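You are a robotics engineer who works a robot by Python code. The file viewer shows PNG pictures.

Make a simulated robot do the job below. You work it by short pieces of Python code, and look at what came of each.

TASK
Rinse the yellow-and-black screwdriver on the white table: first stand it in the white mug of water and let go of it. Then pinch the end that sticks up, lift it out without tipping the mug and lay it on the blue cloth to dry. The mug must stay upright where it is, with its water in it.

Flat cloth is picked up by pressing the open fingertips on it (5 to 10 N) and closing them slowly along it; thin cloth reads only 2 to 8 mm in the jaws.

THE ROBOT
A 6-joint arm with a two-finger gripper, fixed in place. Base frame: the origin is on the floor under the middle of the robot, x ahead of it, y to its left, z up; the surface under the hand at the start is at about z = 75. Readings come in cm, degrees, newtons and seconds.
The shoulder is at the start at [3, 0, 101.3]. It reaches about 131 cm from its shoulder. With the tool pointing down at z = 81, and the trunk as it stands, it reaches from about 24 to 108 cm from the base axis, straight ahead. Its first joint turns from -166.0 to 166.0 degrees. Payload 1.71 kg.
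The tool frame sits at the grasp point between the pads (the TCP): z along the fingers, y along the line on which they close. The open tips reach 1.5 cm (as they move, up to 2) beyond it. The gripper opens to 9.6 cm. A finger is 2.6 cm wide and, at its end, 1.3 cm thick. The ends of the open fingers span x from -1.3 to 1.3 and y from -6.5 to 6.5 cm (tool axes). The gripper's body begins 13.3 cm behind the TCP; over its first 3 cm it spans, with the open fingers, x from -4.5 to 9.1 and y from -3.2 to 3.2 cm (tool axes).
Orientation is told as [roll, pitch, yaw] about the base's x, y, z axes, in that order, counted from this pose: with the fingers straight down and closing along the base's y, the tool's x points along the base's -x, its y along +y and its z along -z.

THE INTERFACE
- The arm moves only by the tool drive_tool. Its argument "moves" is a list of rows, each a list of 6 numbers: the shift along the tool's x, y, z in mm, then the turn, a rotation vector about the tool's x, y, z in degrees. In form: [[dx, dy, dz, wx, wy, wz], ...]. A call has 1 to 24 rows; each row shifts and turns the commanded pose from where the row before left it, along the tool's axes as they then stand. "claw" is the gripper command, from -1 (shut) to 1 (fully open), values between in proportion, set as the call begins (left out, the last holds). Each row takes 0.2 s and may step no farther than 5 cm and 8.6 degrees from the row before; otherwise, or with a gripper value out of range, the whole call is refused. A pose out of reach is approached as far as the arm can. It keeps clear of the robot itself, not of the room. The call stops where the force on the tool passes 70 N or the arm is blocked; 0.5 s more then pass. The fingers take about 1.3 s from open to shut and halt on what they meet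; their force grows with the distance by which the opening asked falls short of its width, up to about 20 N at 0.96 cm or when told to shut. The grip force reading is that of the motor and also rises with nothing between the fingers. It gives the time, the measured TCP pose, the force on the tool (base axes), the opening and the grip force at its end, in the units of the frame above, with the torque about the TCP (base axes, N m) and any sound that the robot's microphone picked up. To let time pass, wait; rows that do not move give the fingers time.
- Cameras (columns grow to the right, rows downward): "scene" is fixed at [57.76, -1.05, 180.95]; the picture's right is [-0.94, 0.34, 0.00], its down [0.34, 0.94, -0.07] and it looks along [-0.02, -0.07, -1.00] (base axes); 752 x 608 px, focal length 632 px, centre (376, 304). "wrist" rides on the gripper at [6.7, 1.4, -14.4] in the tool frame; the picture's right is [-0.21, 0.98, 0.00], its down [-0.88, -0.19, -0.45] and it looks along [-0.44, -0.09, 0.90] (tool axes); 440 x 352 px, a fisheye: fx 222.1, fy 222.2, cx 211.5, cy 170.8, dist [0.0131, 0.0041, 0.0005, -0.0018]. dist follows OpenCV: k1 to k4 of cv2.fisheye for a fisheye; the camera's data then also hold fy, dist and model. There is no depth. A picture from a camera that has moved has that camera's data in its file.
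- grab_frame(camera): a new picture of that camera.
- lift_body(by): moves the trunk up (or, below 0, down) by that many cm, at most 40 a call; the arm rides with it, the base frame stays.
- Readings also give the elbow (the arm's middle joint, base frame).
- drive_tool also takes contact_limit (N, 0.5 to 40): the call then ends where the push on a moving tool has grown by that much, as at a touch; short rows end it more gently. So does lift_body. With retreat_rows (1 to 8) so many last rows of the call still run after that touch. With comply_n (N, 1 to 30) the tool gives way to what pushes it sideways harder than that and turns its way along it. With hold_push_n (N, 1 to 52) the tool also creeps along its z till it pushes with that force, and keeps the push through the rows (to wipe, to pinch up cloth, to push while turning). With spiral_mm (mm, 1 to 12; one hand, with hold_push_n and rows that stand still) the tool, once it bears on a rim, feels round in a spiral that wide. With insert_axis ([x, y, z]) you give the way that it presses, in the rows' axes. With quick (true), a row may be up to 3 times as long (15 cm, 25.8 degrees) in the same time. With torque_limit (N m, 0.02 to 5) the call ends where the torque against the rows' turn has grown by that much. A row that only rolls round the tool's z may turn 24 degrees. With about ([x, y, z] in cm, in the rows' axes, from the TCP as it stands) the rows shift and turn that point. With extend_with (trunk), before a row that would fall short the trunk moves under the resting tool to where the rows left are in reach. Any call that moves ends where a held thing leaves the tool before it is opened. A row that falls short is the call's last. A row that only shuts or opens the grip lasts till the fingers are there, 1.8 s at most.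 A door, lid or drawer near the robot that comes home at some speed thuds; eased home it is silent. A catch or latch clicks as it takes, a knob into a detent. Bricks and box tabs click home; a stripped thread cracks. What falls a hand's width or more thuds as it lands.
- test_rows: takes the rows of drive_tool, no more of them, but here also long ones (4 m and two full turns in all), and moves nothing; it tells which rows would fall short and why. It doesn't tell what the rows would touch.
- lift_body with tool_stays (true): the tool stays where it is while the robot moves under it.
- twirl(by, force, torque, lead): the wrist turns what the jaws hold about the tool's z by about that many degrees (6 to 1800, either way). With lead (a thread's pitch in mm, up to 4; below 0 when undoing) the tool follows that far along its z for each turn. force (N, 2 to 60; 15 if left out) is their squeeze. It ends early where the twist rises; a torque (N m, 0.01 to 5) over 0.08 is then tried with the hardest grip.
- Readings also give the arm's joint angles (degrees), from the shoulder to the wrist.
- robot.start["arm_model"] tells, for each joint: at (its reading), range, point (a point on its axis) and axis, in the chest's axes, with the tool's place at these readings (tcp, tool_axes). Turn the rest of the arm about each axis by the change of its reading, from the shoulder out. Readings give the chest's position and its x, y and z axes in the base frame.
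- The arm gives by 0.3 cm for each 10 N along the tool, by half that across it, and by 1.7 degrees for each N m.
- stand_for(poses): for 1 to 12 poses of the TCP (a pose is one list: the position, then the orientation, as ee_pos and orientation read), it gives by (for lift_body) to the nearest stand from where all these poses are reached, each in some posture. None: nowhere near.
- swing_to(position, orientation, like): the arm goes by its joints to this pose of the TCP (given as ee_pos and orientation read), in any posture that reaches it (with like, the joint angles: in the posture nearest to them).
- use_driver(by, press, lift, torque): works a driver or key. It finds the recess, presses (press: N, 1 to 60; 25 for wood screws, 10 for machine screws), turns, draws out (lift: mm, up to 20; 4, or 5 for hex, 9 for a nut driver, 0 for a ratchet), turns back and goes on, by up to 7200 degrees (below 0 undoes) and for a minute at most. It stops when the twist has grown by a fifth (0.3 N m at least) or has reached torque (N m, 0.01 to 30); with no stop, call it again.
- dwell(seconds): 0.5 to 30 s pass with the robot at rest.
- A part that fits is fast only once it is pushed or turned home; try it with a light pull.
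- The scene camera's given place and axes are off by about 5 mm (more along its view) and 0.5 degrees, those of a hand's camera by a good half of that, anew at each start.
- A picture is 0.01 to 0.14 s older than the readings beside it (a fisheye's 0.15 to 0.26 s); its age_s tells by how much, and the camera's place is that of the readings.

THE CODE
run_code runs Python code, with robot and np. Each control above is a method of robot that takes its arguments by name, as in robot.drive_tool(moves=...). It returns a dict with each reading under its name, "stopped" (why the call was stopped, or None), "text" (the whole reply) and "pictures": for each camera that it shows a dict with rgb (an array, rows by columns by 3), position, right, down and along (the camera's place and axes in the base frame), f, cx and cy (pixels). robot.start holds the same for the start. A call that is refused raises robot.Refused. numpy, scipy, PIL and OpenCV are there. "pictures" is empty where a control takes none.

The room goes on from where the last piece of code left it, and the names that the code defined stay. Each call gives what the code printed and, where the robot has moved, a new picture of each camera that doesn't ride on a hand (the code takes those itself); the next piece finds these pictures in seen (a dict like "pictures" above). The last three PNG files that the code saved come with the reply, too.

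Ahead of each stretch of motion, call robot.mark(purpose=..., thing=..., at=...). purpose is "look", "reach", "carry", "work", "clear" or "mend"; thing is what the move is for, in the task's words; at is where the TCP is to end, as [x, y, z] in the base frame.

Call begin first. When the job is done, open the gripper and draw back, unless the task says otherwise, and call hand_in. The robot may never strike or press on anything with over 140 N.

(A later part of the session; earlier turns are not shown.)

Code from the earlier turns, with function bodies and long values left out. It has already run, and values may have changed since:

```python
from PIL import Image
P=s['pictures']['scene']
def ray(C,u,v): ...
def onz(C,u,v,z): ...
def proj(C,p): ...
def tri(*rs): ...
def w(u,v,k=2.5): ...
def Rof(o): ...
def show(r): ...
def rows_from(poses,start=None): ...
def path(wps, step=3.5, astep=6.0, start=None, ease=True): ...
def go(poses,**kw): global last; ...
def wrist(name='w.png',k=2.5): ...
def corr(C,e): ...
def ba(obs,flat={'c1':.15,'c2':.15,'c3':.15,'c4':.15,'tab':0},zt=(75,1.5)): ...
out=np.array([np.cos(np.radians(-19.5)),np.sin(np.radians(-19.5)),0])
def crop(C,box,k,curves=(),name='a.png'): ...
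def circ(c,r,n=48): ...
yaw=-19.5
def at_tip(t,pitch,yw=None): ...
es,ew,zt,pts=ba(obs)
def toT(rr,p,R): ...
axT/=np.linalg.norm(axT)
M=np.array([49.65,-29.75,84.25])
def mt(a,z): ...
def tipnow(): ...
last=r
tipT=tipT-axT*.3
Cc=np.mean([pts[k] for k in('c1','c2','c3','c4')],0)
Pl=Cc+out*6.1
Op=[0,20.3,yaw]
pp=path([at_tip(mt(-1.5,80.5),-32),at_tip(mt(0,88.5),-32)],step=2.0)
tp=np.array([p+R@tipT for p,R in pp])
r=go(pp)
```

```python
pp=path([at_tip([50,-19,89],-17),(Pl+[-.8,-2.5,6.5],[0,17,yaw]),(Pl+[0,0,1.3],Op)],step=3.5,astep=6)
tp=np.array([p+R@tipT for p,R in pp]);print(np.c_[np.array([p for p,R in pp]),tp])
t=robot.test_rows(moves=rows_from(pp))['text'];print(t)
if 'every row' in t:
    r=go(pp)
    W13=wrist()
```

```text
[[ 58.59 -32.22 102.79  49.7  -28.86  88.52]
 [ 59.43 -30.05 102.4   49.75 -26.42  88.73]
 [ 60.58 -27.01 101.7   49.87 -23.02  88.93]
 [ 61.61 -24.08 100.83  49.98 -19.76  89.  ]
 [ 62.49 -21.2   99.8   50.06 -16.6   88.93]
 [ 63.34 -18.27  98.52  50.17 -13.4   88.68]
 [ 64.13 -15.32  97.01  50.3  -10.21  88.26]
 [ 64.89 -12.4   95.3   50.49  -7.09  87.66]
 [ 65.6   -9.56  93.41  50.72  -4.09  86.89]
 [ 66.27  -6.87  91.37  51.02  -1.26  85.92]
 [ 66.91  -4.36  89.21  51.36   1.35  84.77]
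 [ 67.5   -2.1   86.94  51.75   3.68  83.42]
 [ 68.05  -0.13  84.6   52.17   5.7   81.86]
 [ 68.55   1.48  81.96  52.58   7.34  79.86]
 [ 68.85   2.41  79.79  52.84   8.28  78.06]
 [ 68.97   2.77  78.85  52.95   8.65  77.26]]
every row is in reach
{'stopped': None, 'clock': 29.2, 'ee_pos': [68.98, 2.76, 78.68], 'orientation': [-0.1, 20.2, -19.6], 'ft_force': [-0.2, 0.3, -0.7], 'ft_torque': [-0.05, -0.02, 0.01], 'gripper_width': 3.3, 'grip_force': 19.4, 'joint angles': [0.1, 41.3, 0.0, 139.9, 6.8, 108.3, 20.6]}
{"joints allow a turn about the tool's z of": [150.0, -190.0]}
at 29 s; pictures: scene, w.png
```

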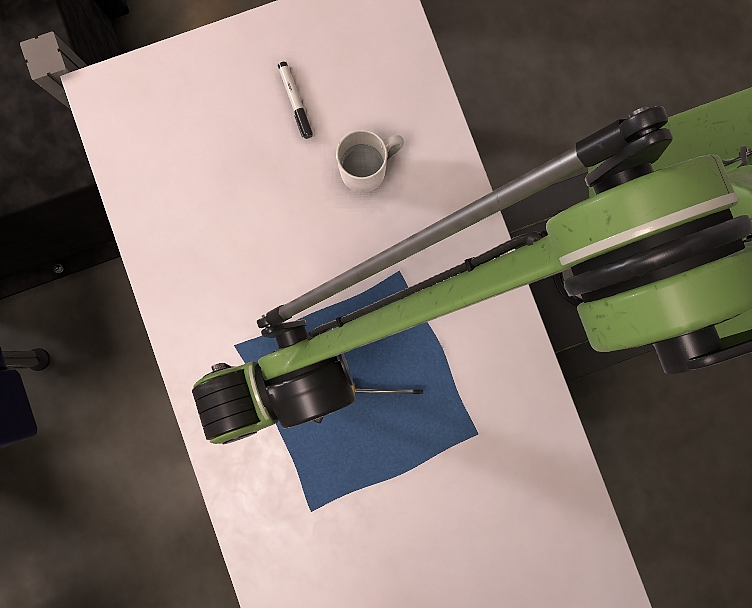

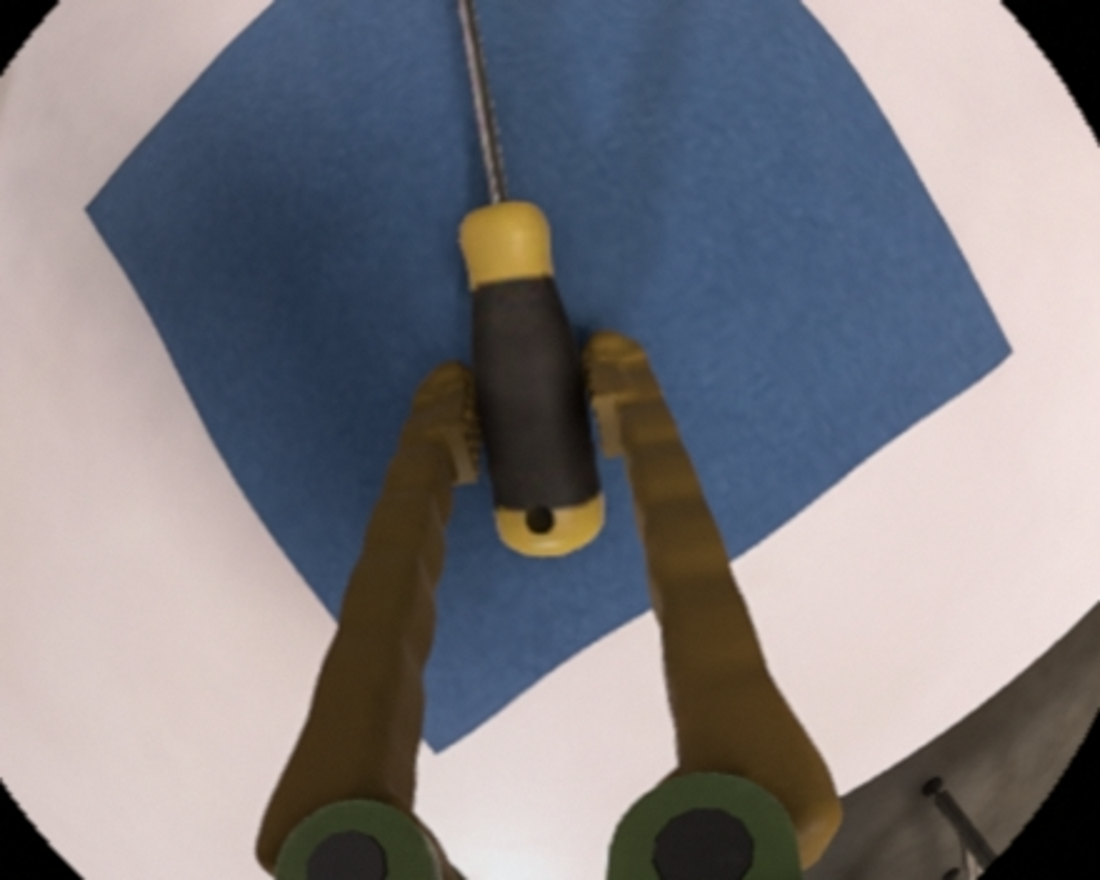

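```python
r=go(path([([Pl[0],Pl[1],77.35],Op)],step=.23,ease=False),contact_limit=3.0)
W14=wrist()
```

```text
{'stopped': None, 'clock': 30.8, 'ee_pos': [69.1, 2.86, 77.41], 'orientation': [-0.1, 20.2, -19.6], 'ft_force': [0.6, 0.0, -0.5], 'ft_torque': [0.0, -0.01, -0.02], 'gripper_width': 3.3, 'grip_force': 19.8, 'joint angles': [0.0, 42.5, 0.0, 141.0, 6.9, 108.2, 20.7]}
{"joints allow a turn about the tool's z of": [150.0, -190.0]}
at 31 s; pictures: scene, w.png
```

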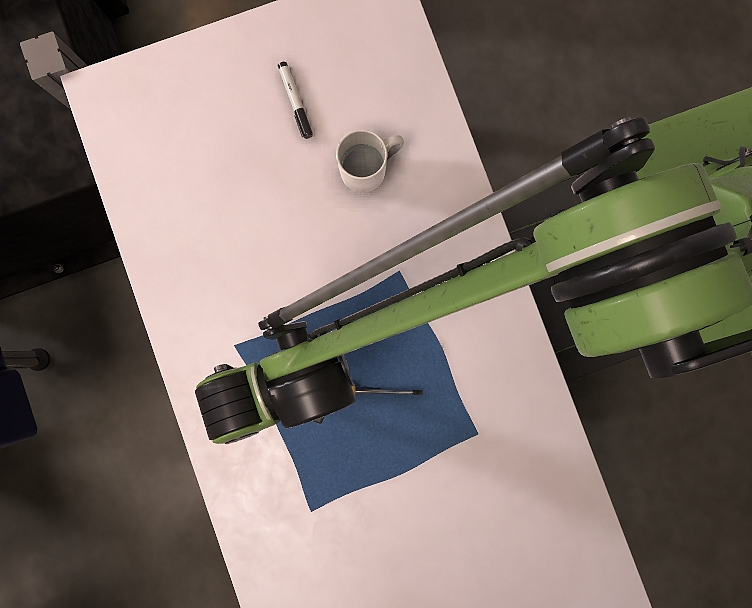

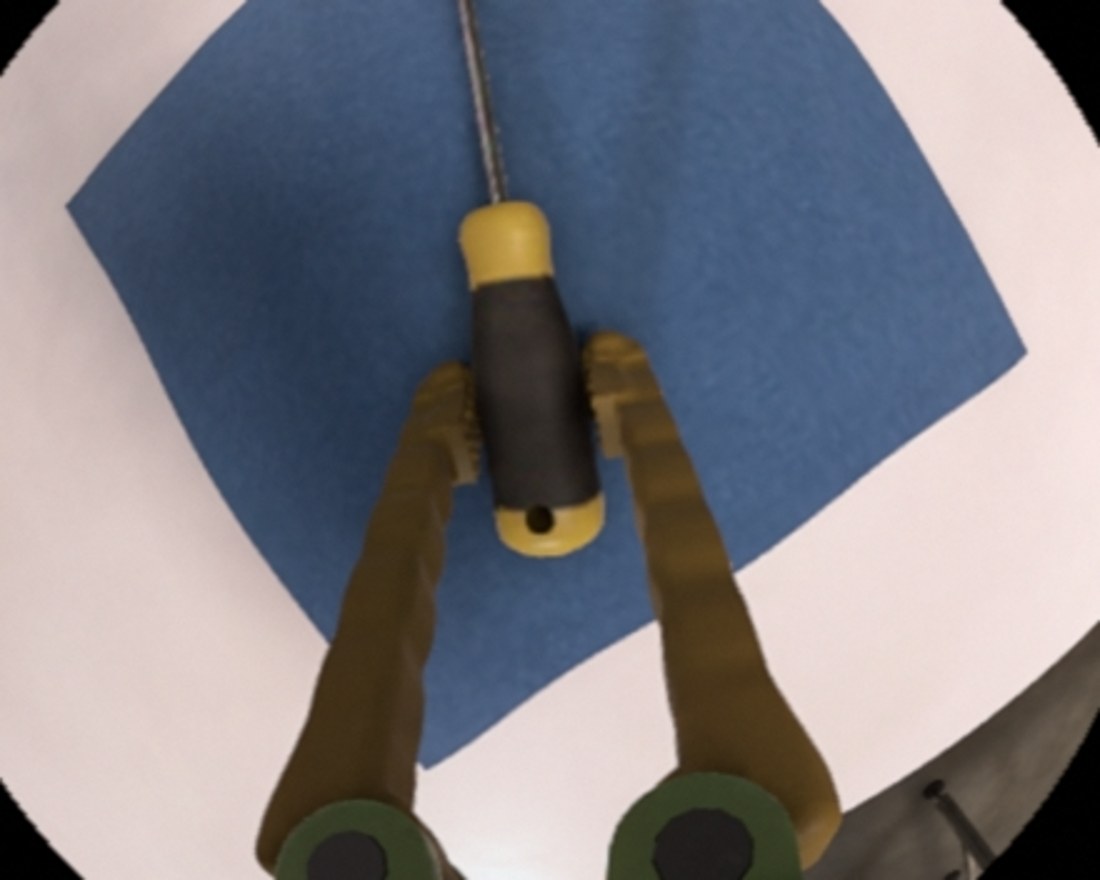

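```python
Wc=corr(W14,ew)
for z in(74.8,75,75.2,75.4,75.6):
    a,b,c=[onz(Wc,*w(*q),z) for q in((65,206),(1029,352),(426,771))]
    print(z,a,b,c,np.linalg.norm(a-b),np.linalg.norm(pts['c1']-pts['c3']))
```

```text
74.8 [ 49.09 -11.8   74.8 ] [77.36 21.83 74.8 ] [80.33 -9.27 74.8 ] 43.944697642679095 42.18526851909002
75 [ 49.3  -11.63  75.  ] [77.27 21.65 75.  ] [80.2  -9.12 75.  ] 43.46952613361466 42.18526851909002
75.2 [ 49.51 -11.45  75.2 ] [77.17 21.46 75.2 ] [80.08 -8.97 75.2 ] 42.994354624550226 42.18526851909002
75.4 [ 49.72 -11.27  75.4 ] [77.08 21.27 75.4 ] [79.95 -8.82 75.4 ] 42.51918311548581 42.18526851909002
75.6 [ 49.93 -11.1   75.6 ] [76.98 21.09 75.6 ] [79.82 -8.67 75.6 ] 42.04401160642141 42.18526851909002
at 31 s; pictures: none, as the robot has not moved
```

```python
p0=np.array(last['ee_pos']);end=p0+np.array([1.5,-.5,15])
robot.mark(purpose='clear',thing='screwdriver on the blue cloth',at=[float(x) for x in end])
r=robot.drive_tool(moves=[[0]*6],claw=0.5);last=r;show(r)
W15=wrist('a.png')
r=go(path([(end,[0,10,yaw])],step=3),claw=1)
W16=wrist()
```

```text
{'stopped': None, 'clock': 31.7, 'ee_pos': [69.07, 2.89, 77.41], 'orientation': [-0.1, 20.3, -19.7], 'ft_force': [-0.3, -0.3, 0.9], 'ft_torque': [0.02, -0.02, 0.0], 'gripper_width': 7.15, 'grip_force': 0.0, 'joint angles': [0.0, 42.6, 0.0, 141.0, 6.9, 108.3, 20.7]}
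{'mean force': [0.03, -0.31, 0.03], "joints allow a turn about the tool's z of": [150.0, -190.0]}
{'stopped': None, 'clock': 33.8, 'ee_pos': [70.55, 2.33, 92.31], 'orientation': [-0.1, 10.1, -19.6], 'ft_force': [-0.8, 0.5, 0.2], 'ft_torque': [0.04, 0.04, 0.01], 'gripper_width': 9.56, 'grip_force': 0.1, 'joint angles': [-0.8, 27.1, 0.0, 126.4, 3.4, 98.6, 20.6]}
{"joints allow a turn about the tool's z of": [150.0, -190.0]}
at 34 s; pictures: scene, a.png, w.png
```

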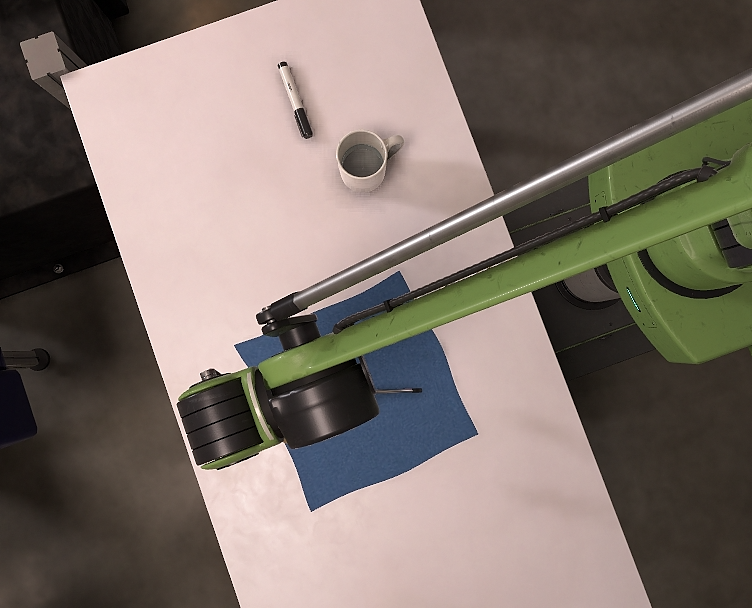

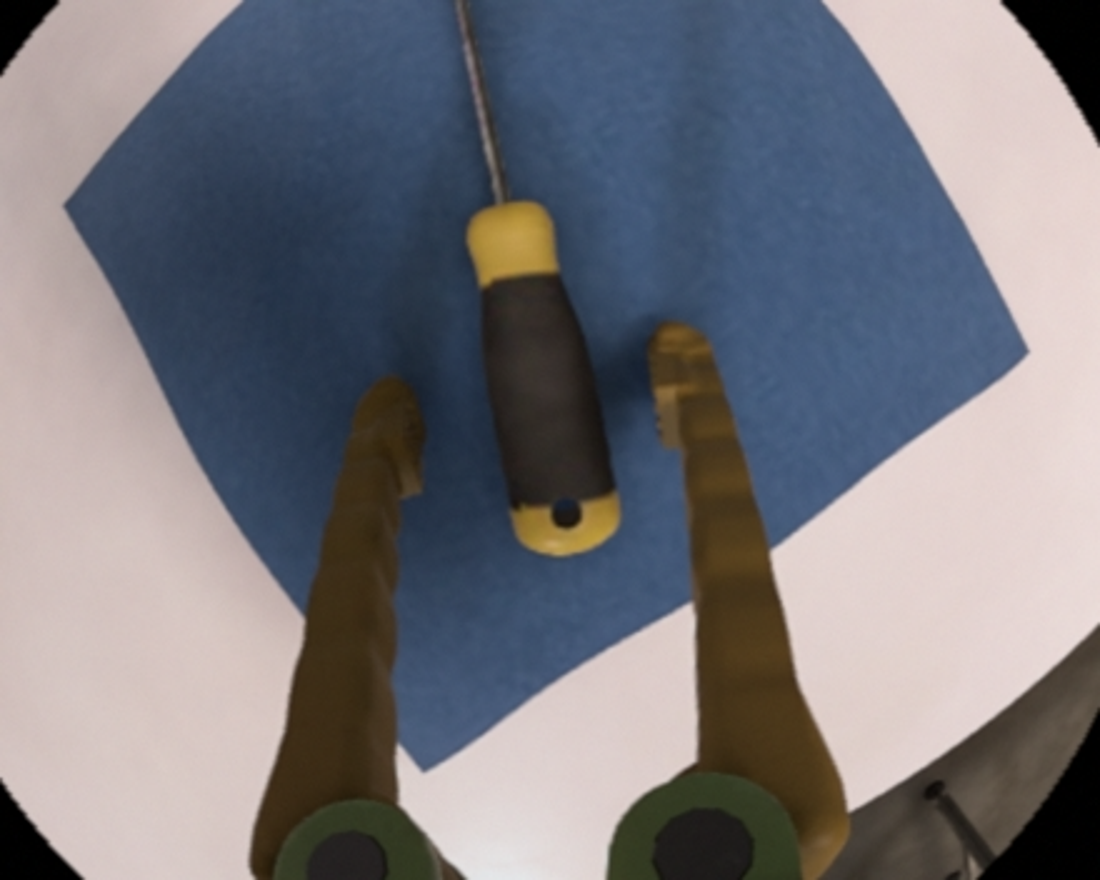

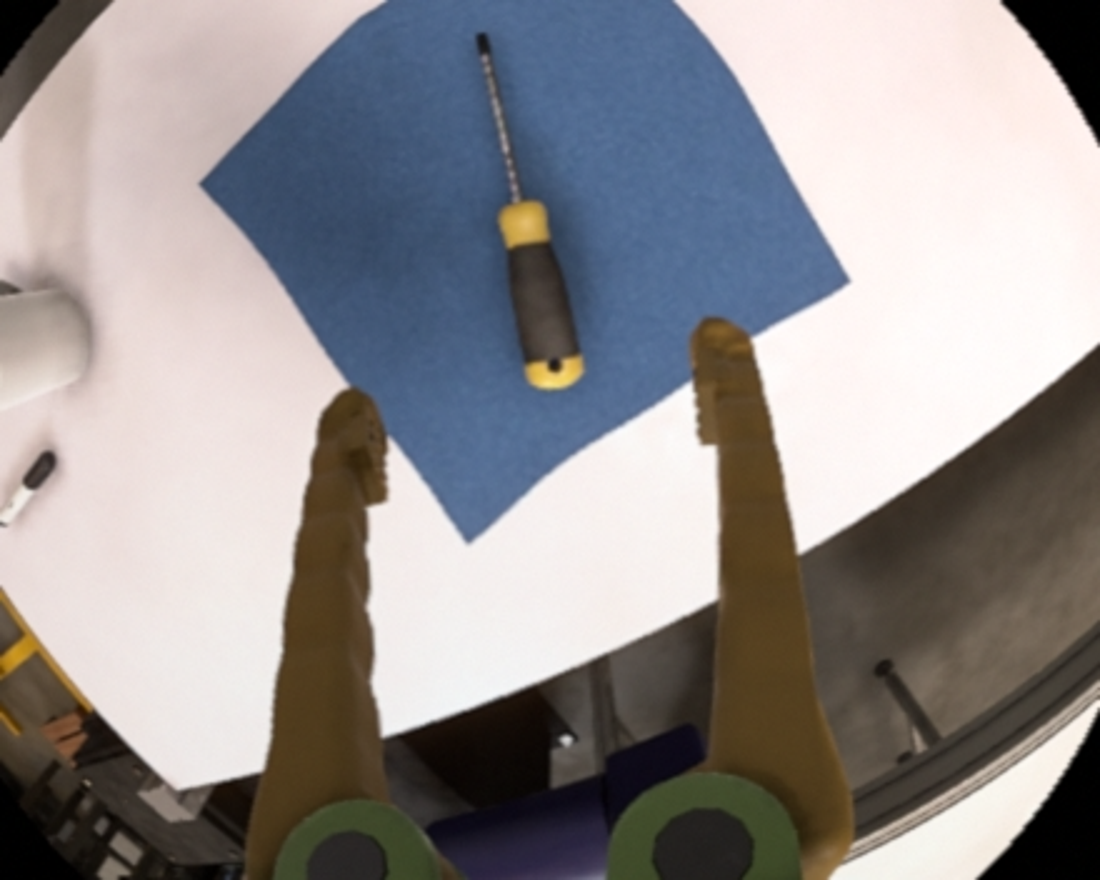

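```python
Sf=robot.grab_frame(camera='scene')['pictures']['scene']
Image.fromarray(np.hstack([P['rgb'][50:210,270:420],Sf['rgb'][50:210,270:420]])).resize((1200,640),Image.BICUBIC).save('a.png')
W17=wrist()
```

```text
at 34 s; pictures: a.png, w.png
```

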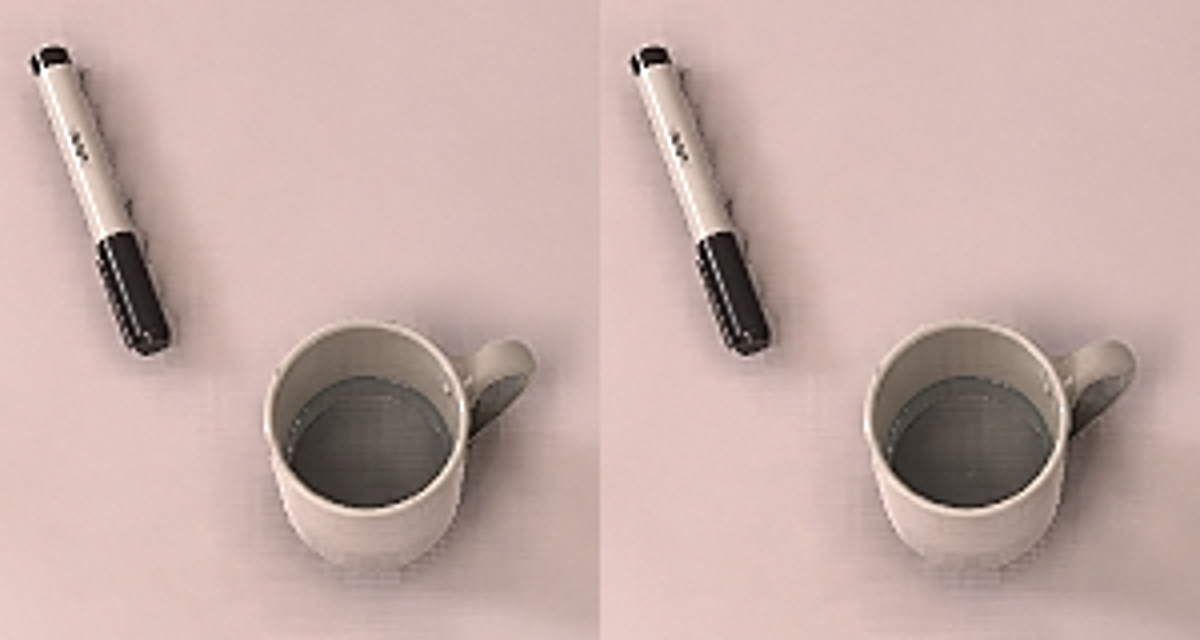

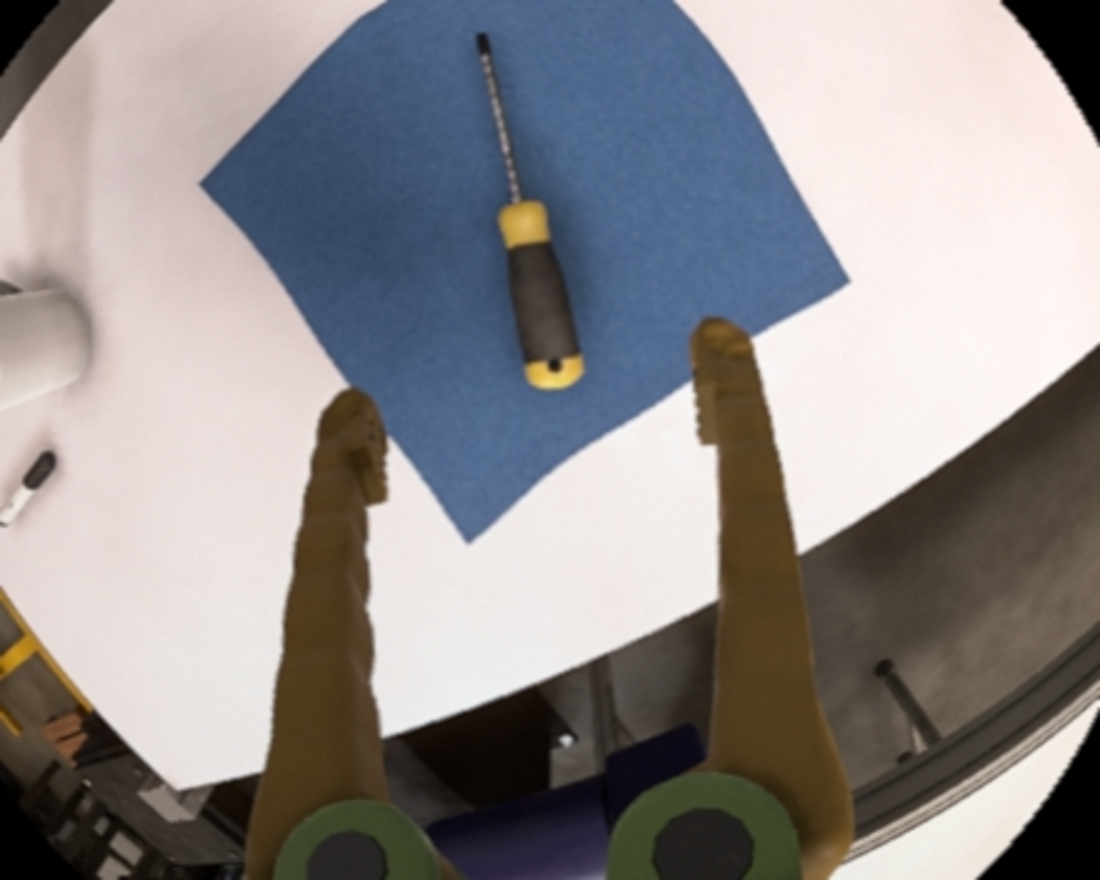

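Request:
hand_in()

```text
Handed in.
```

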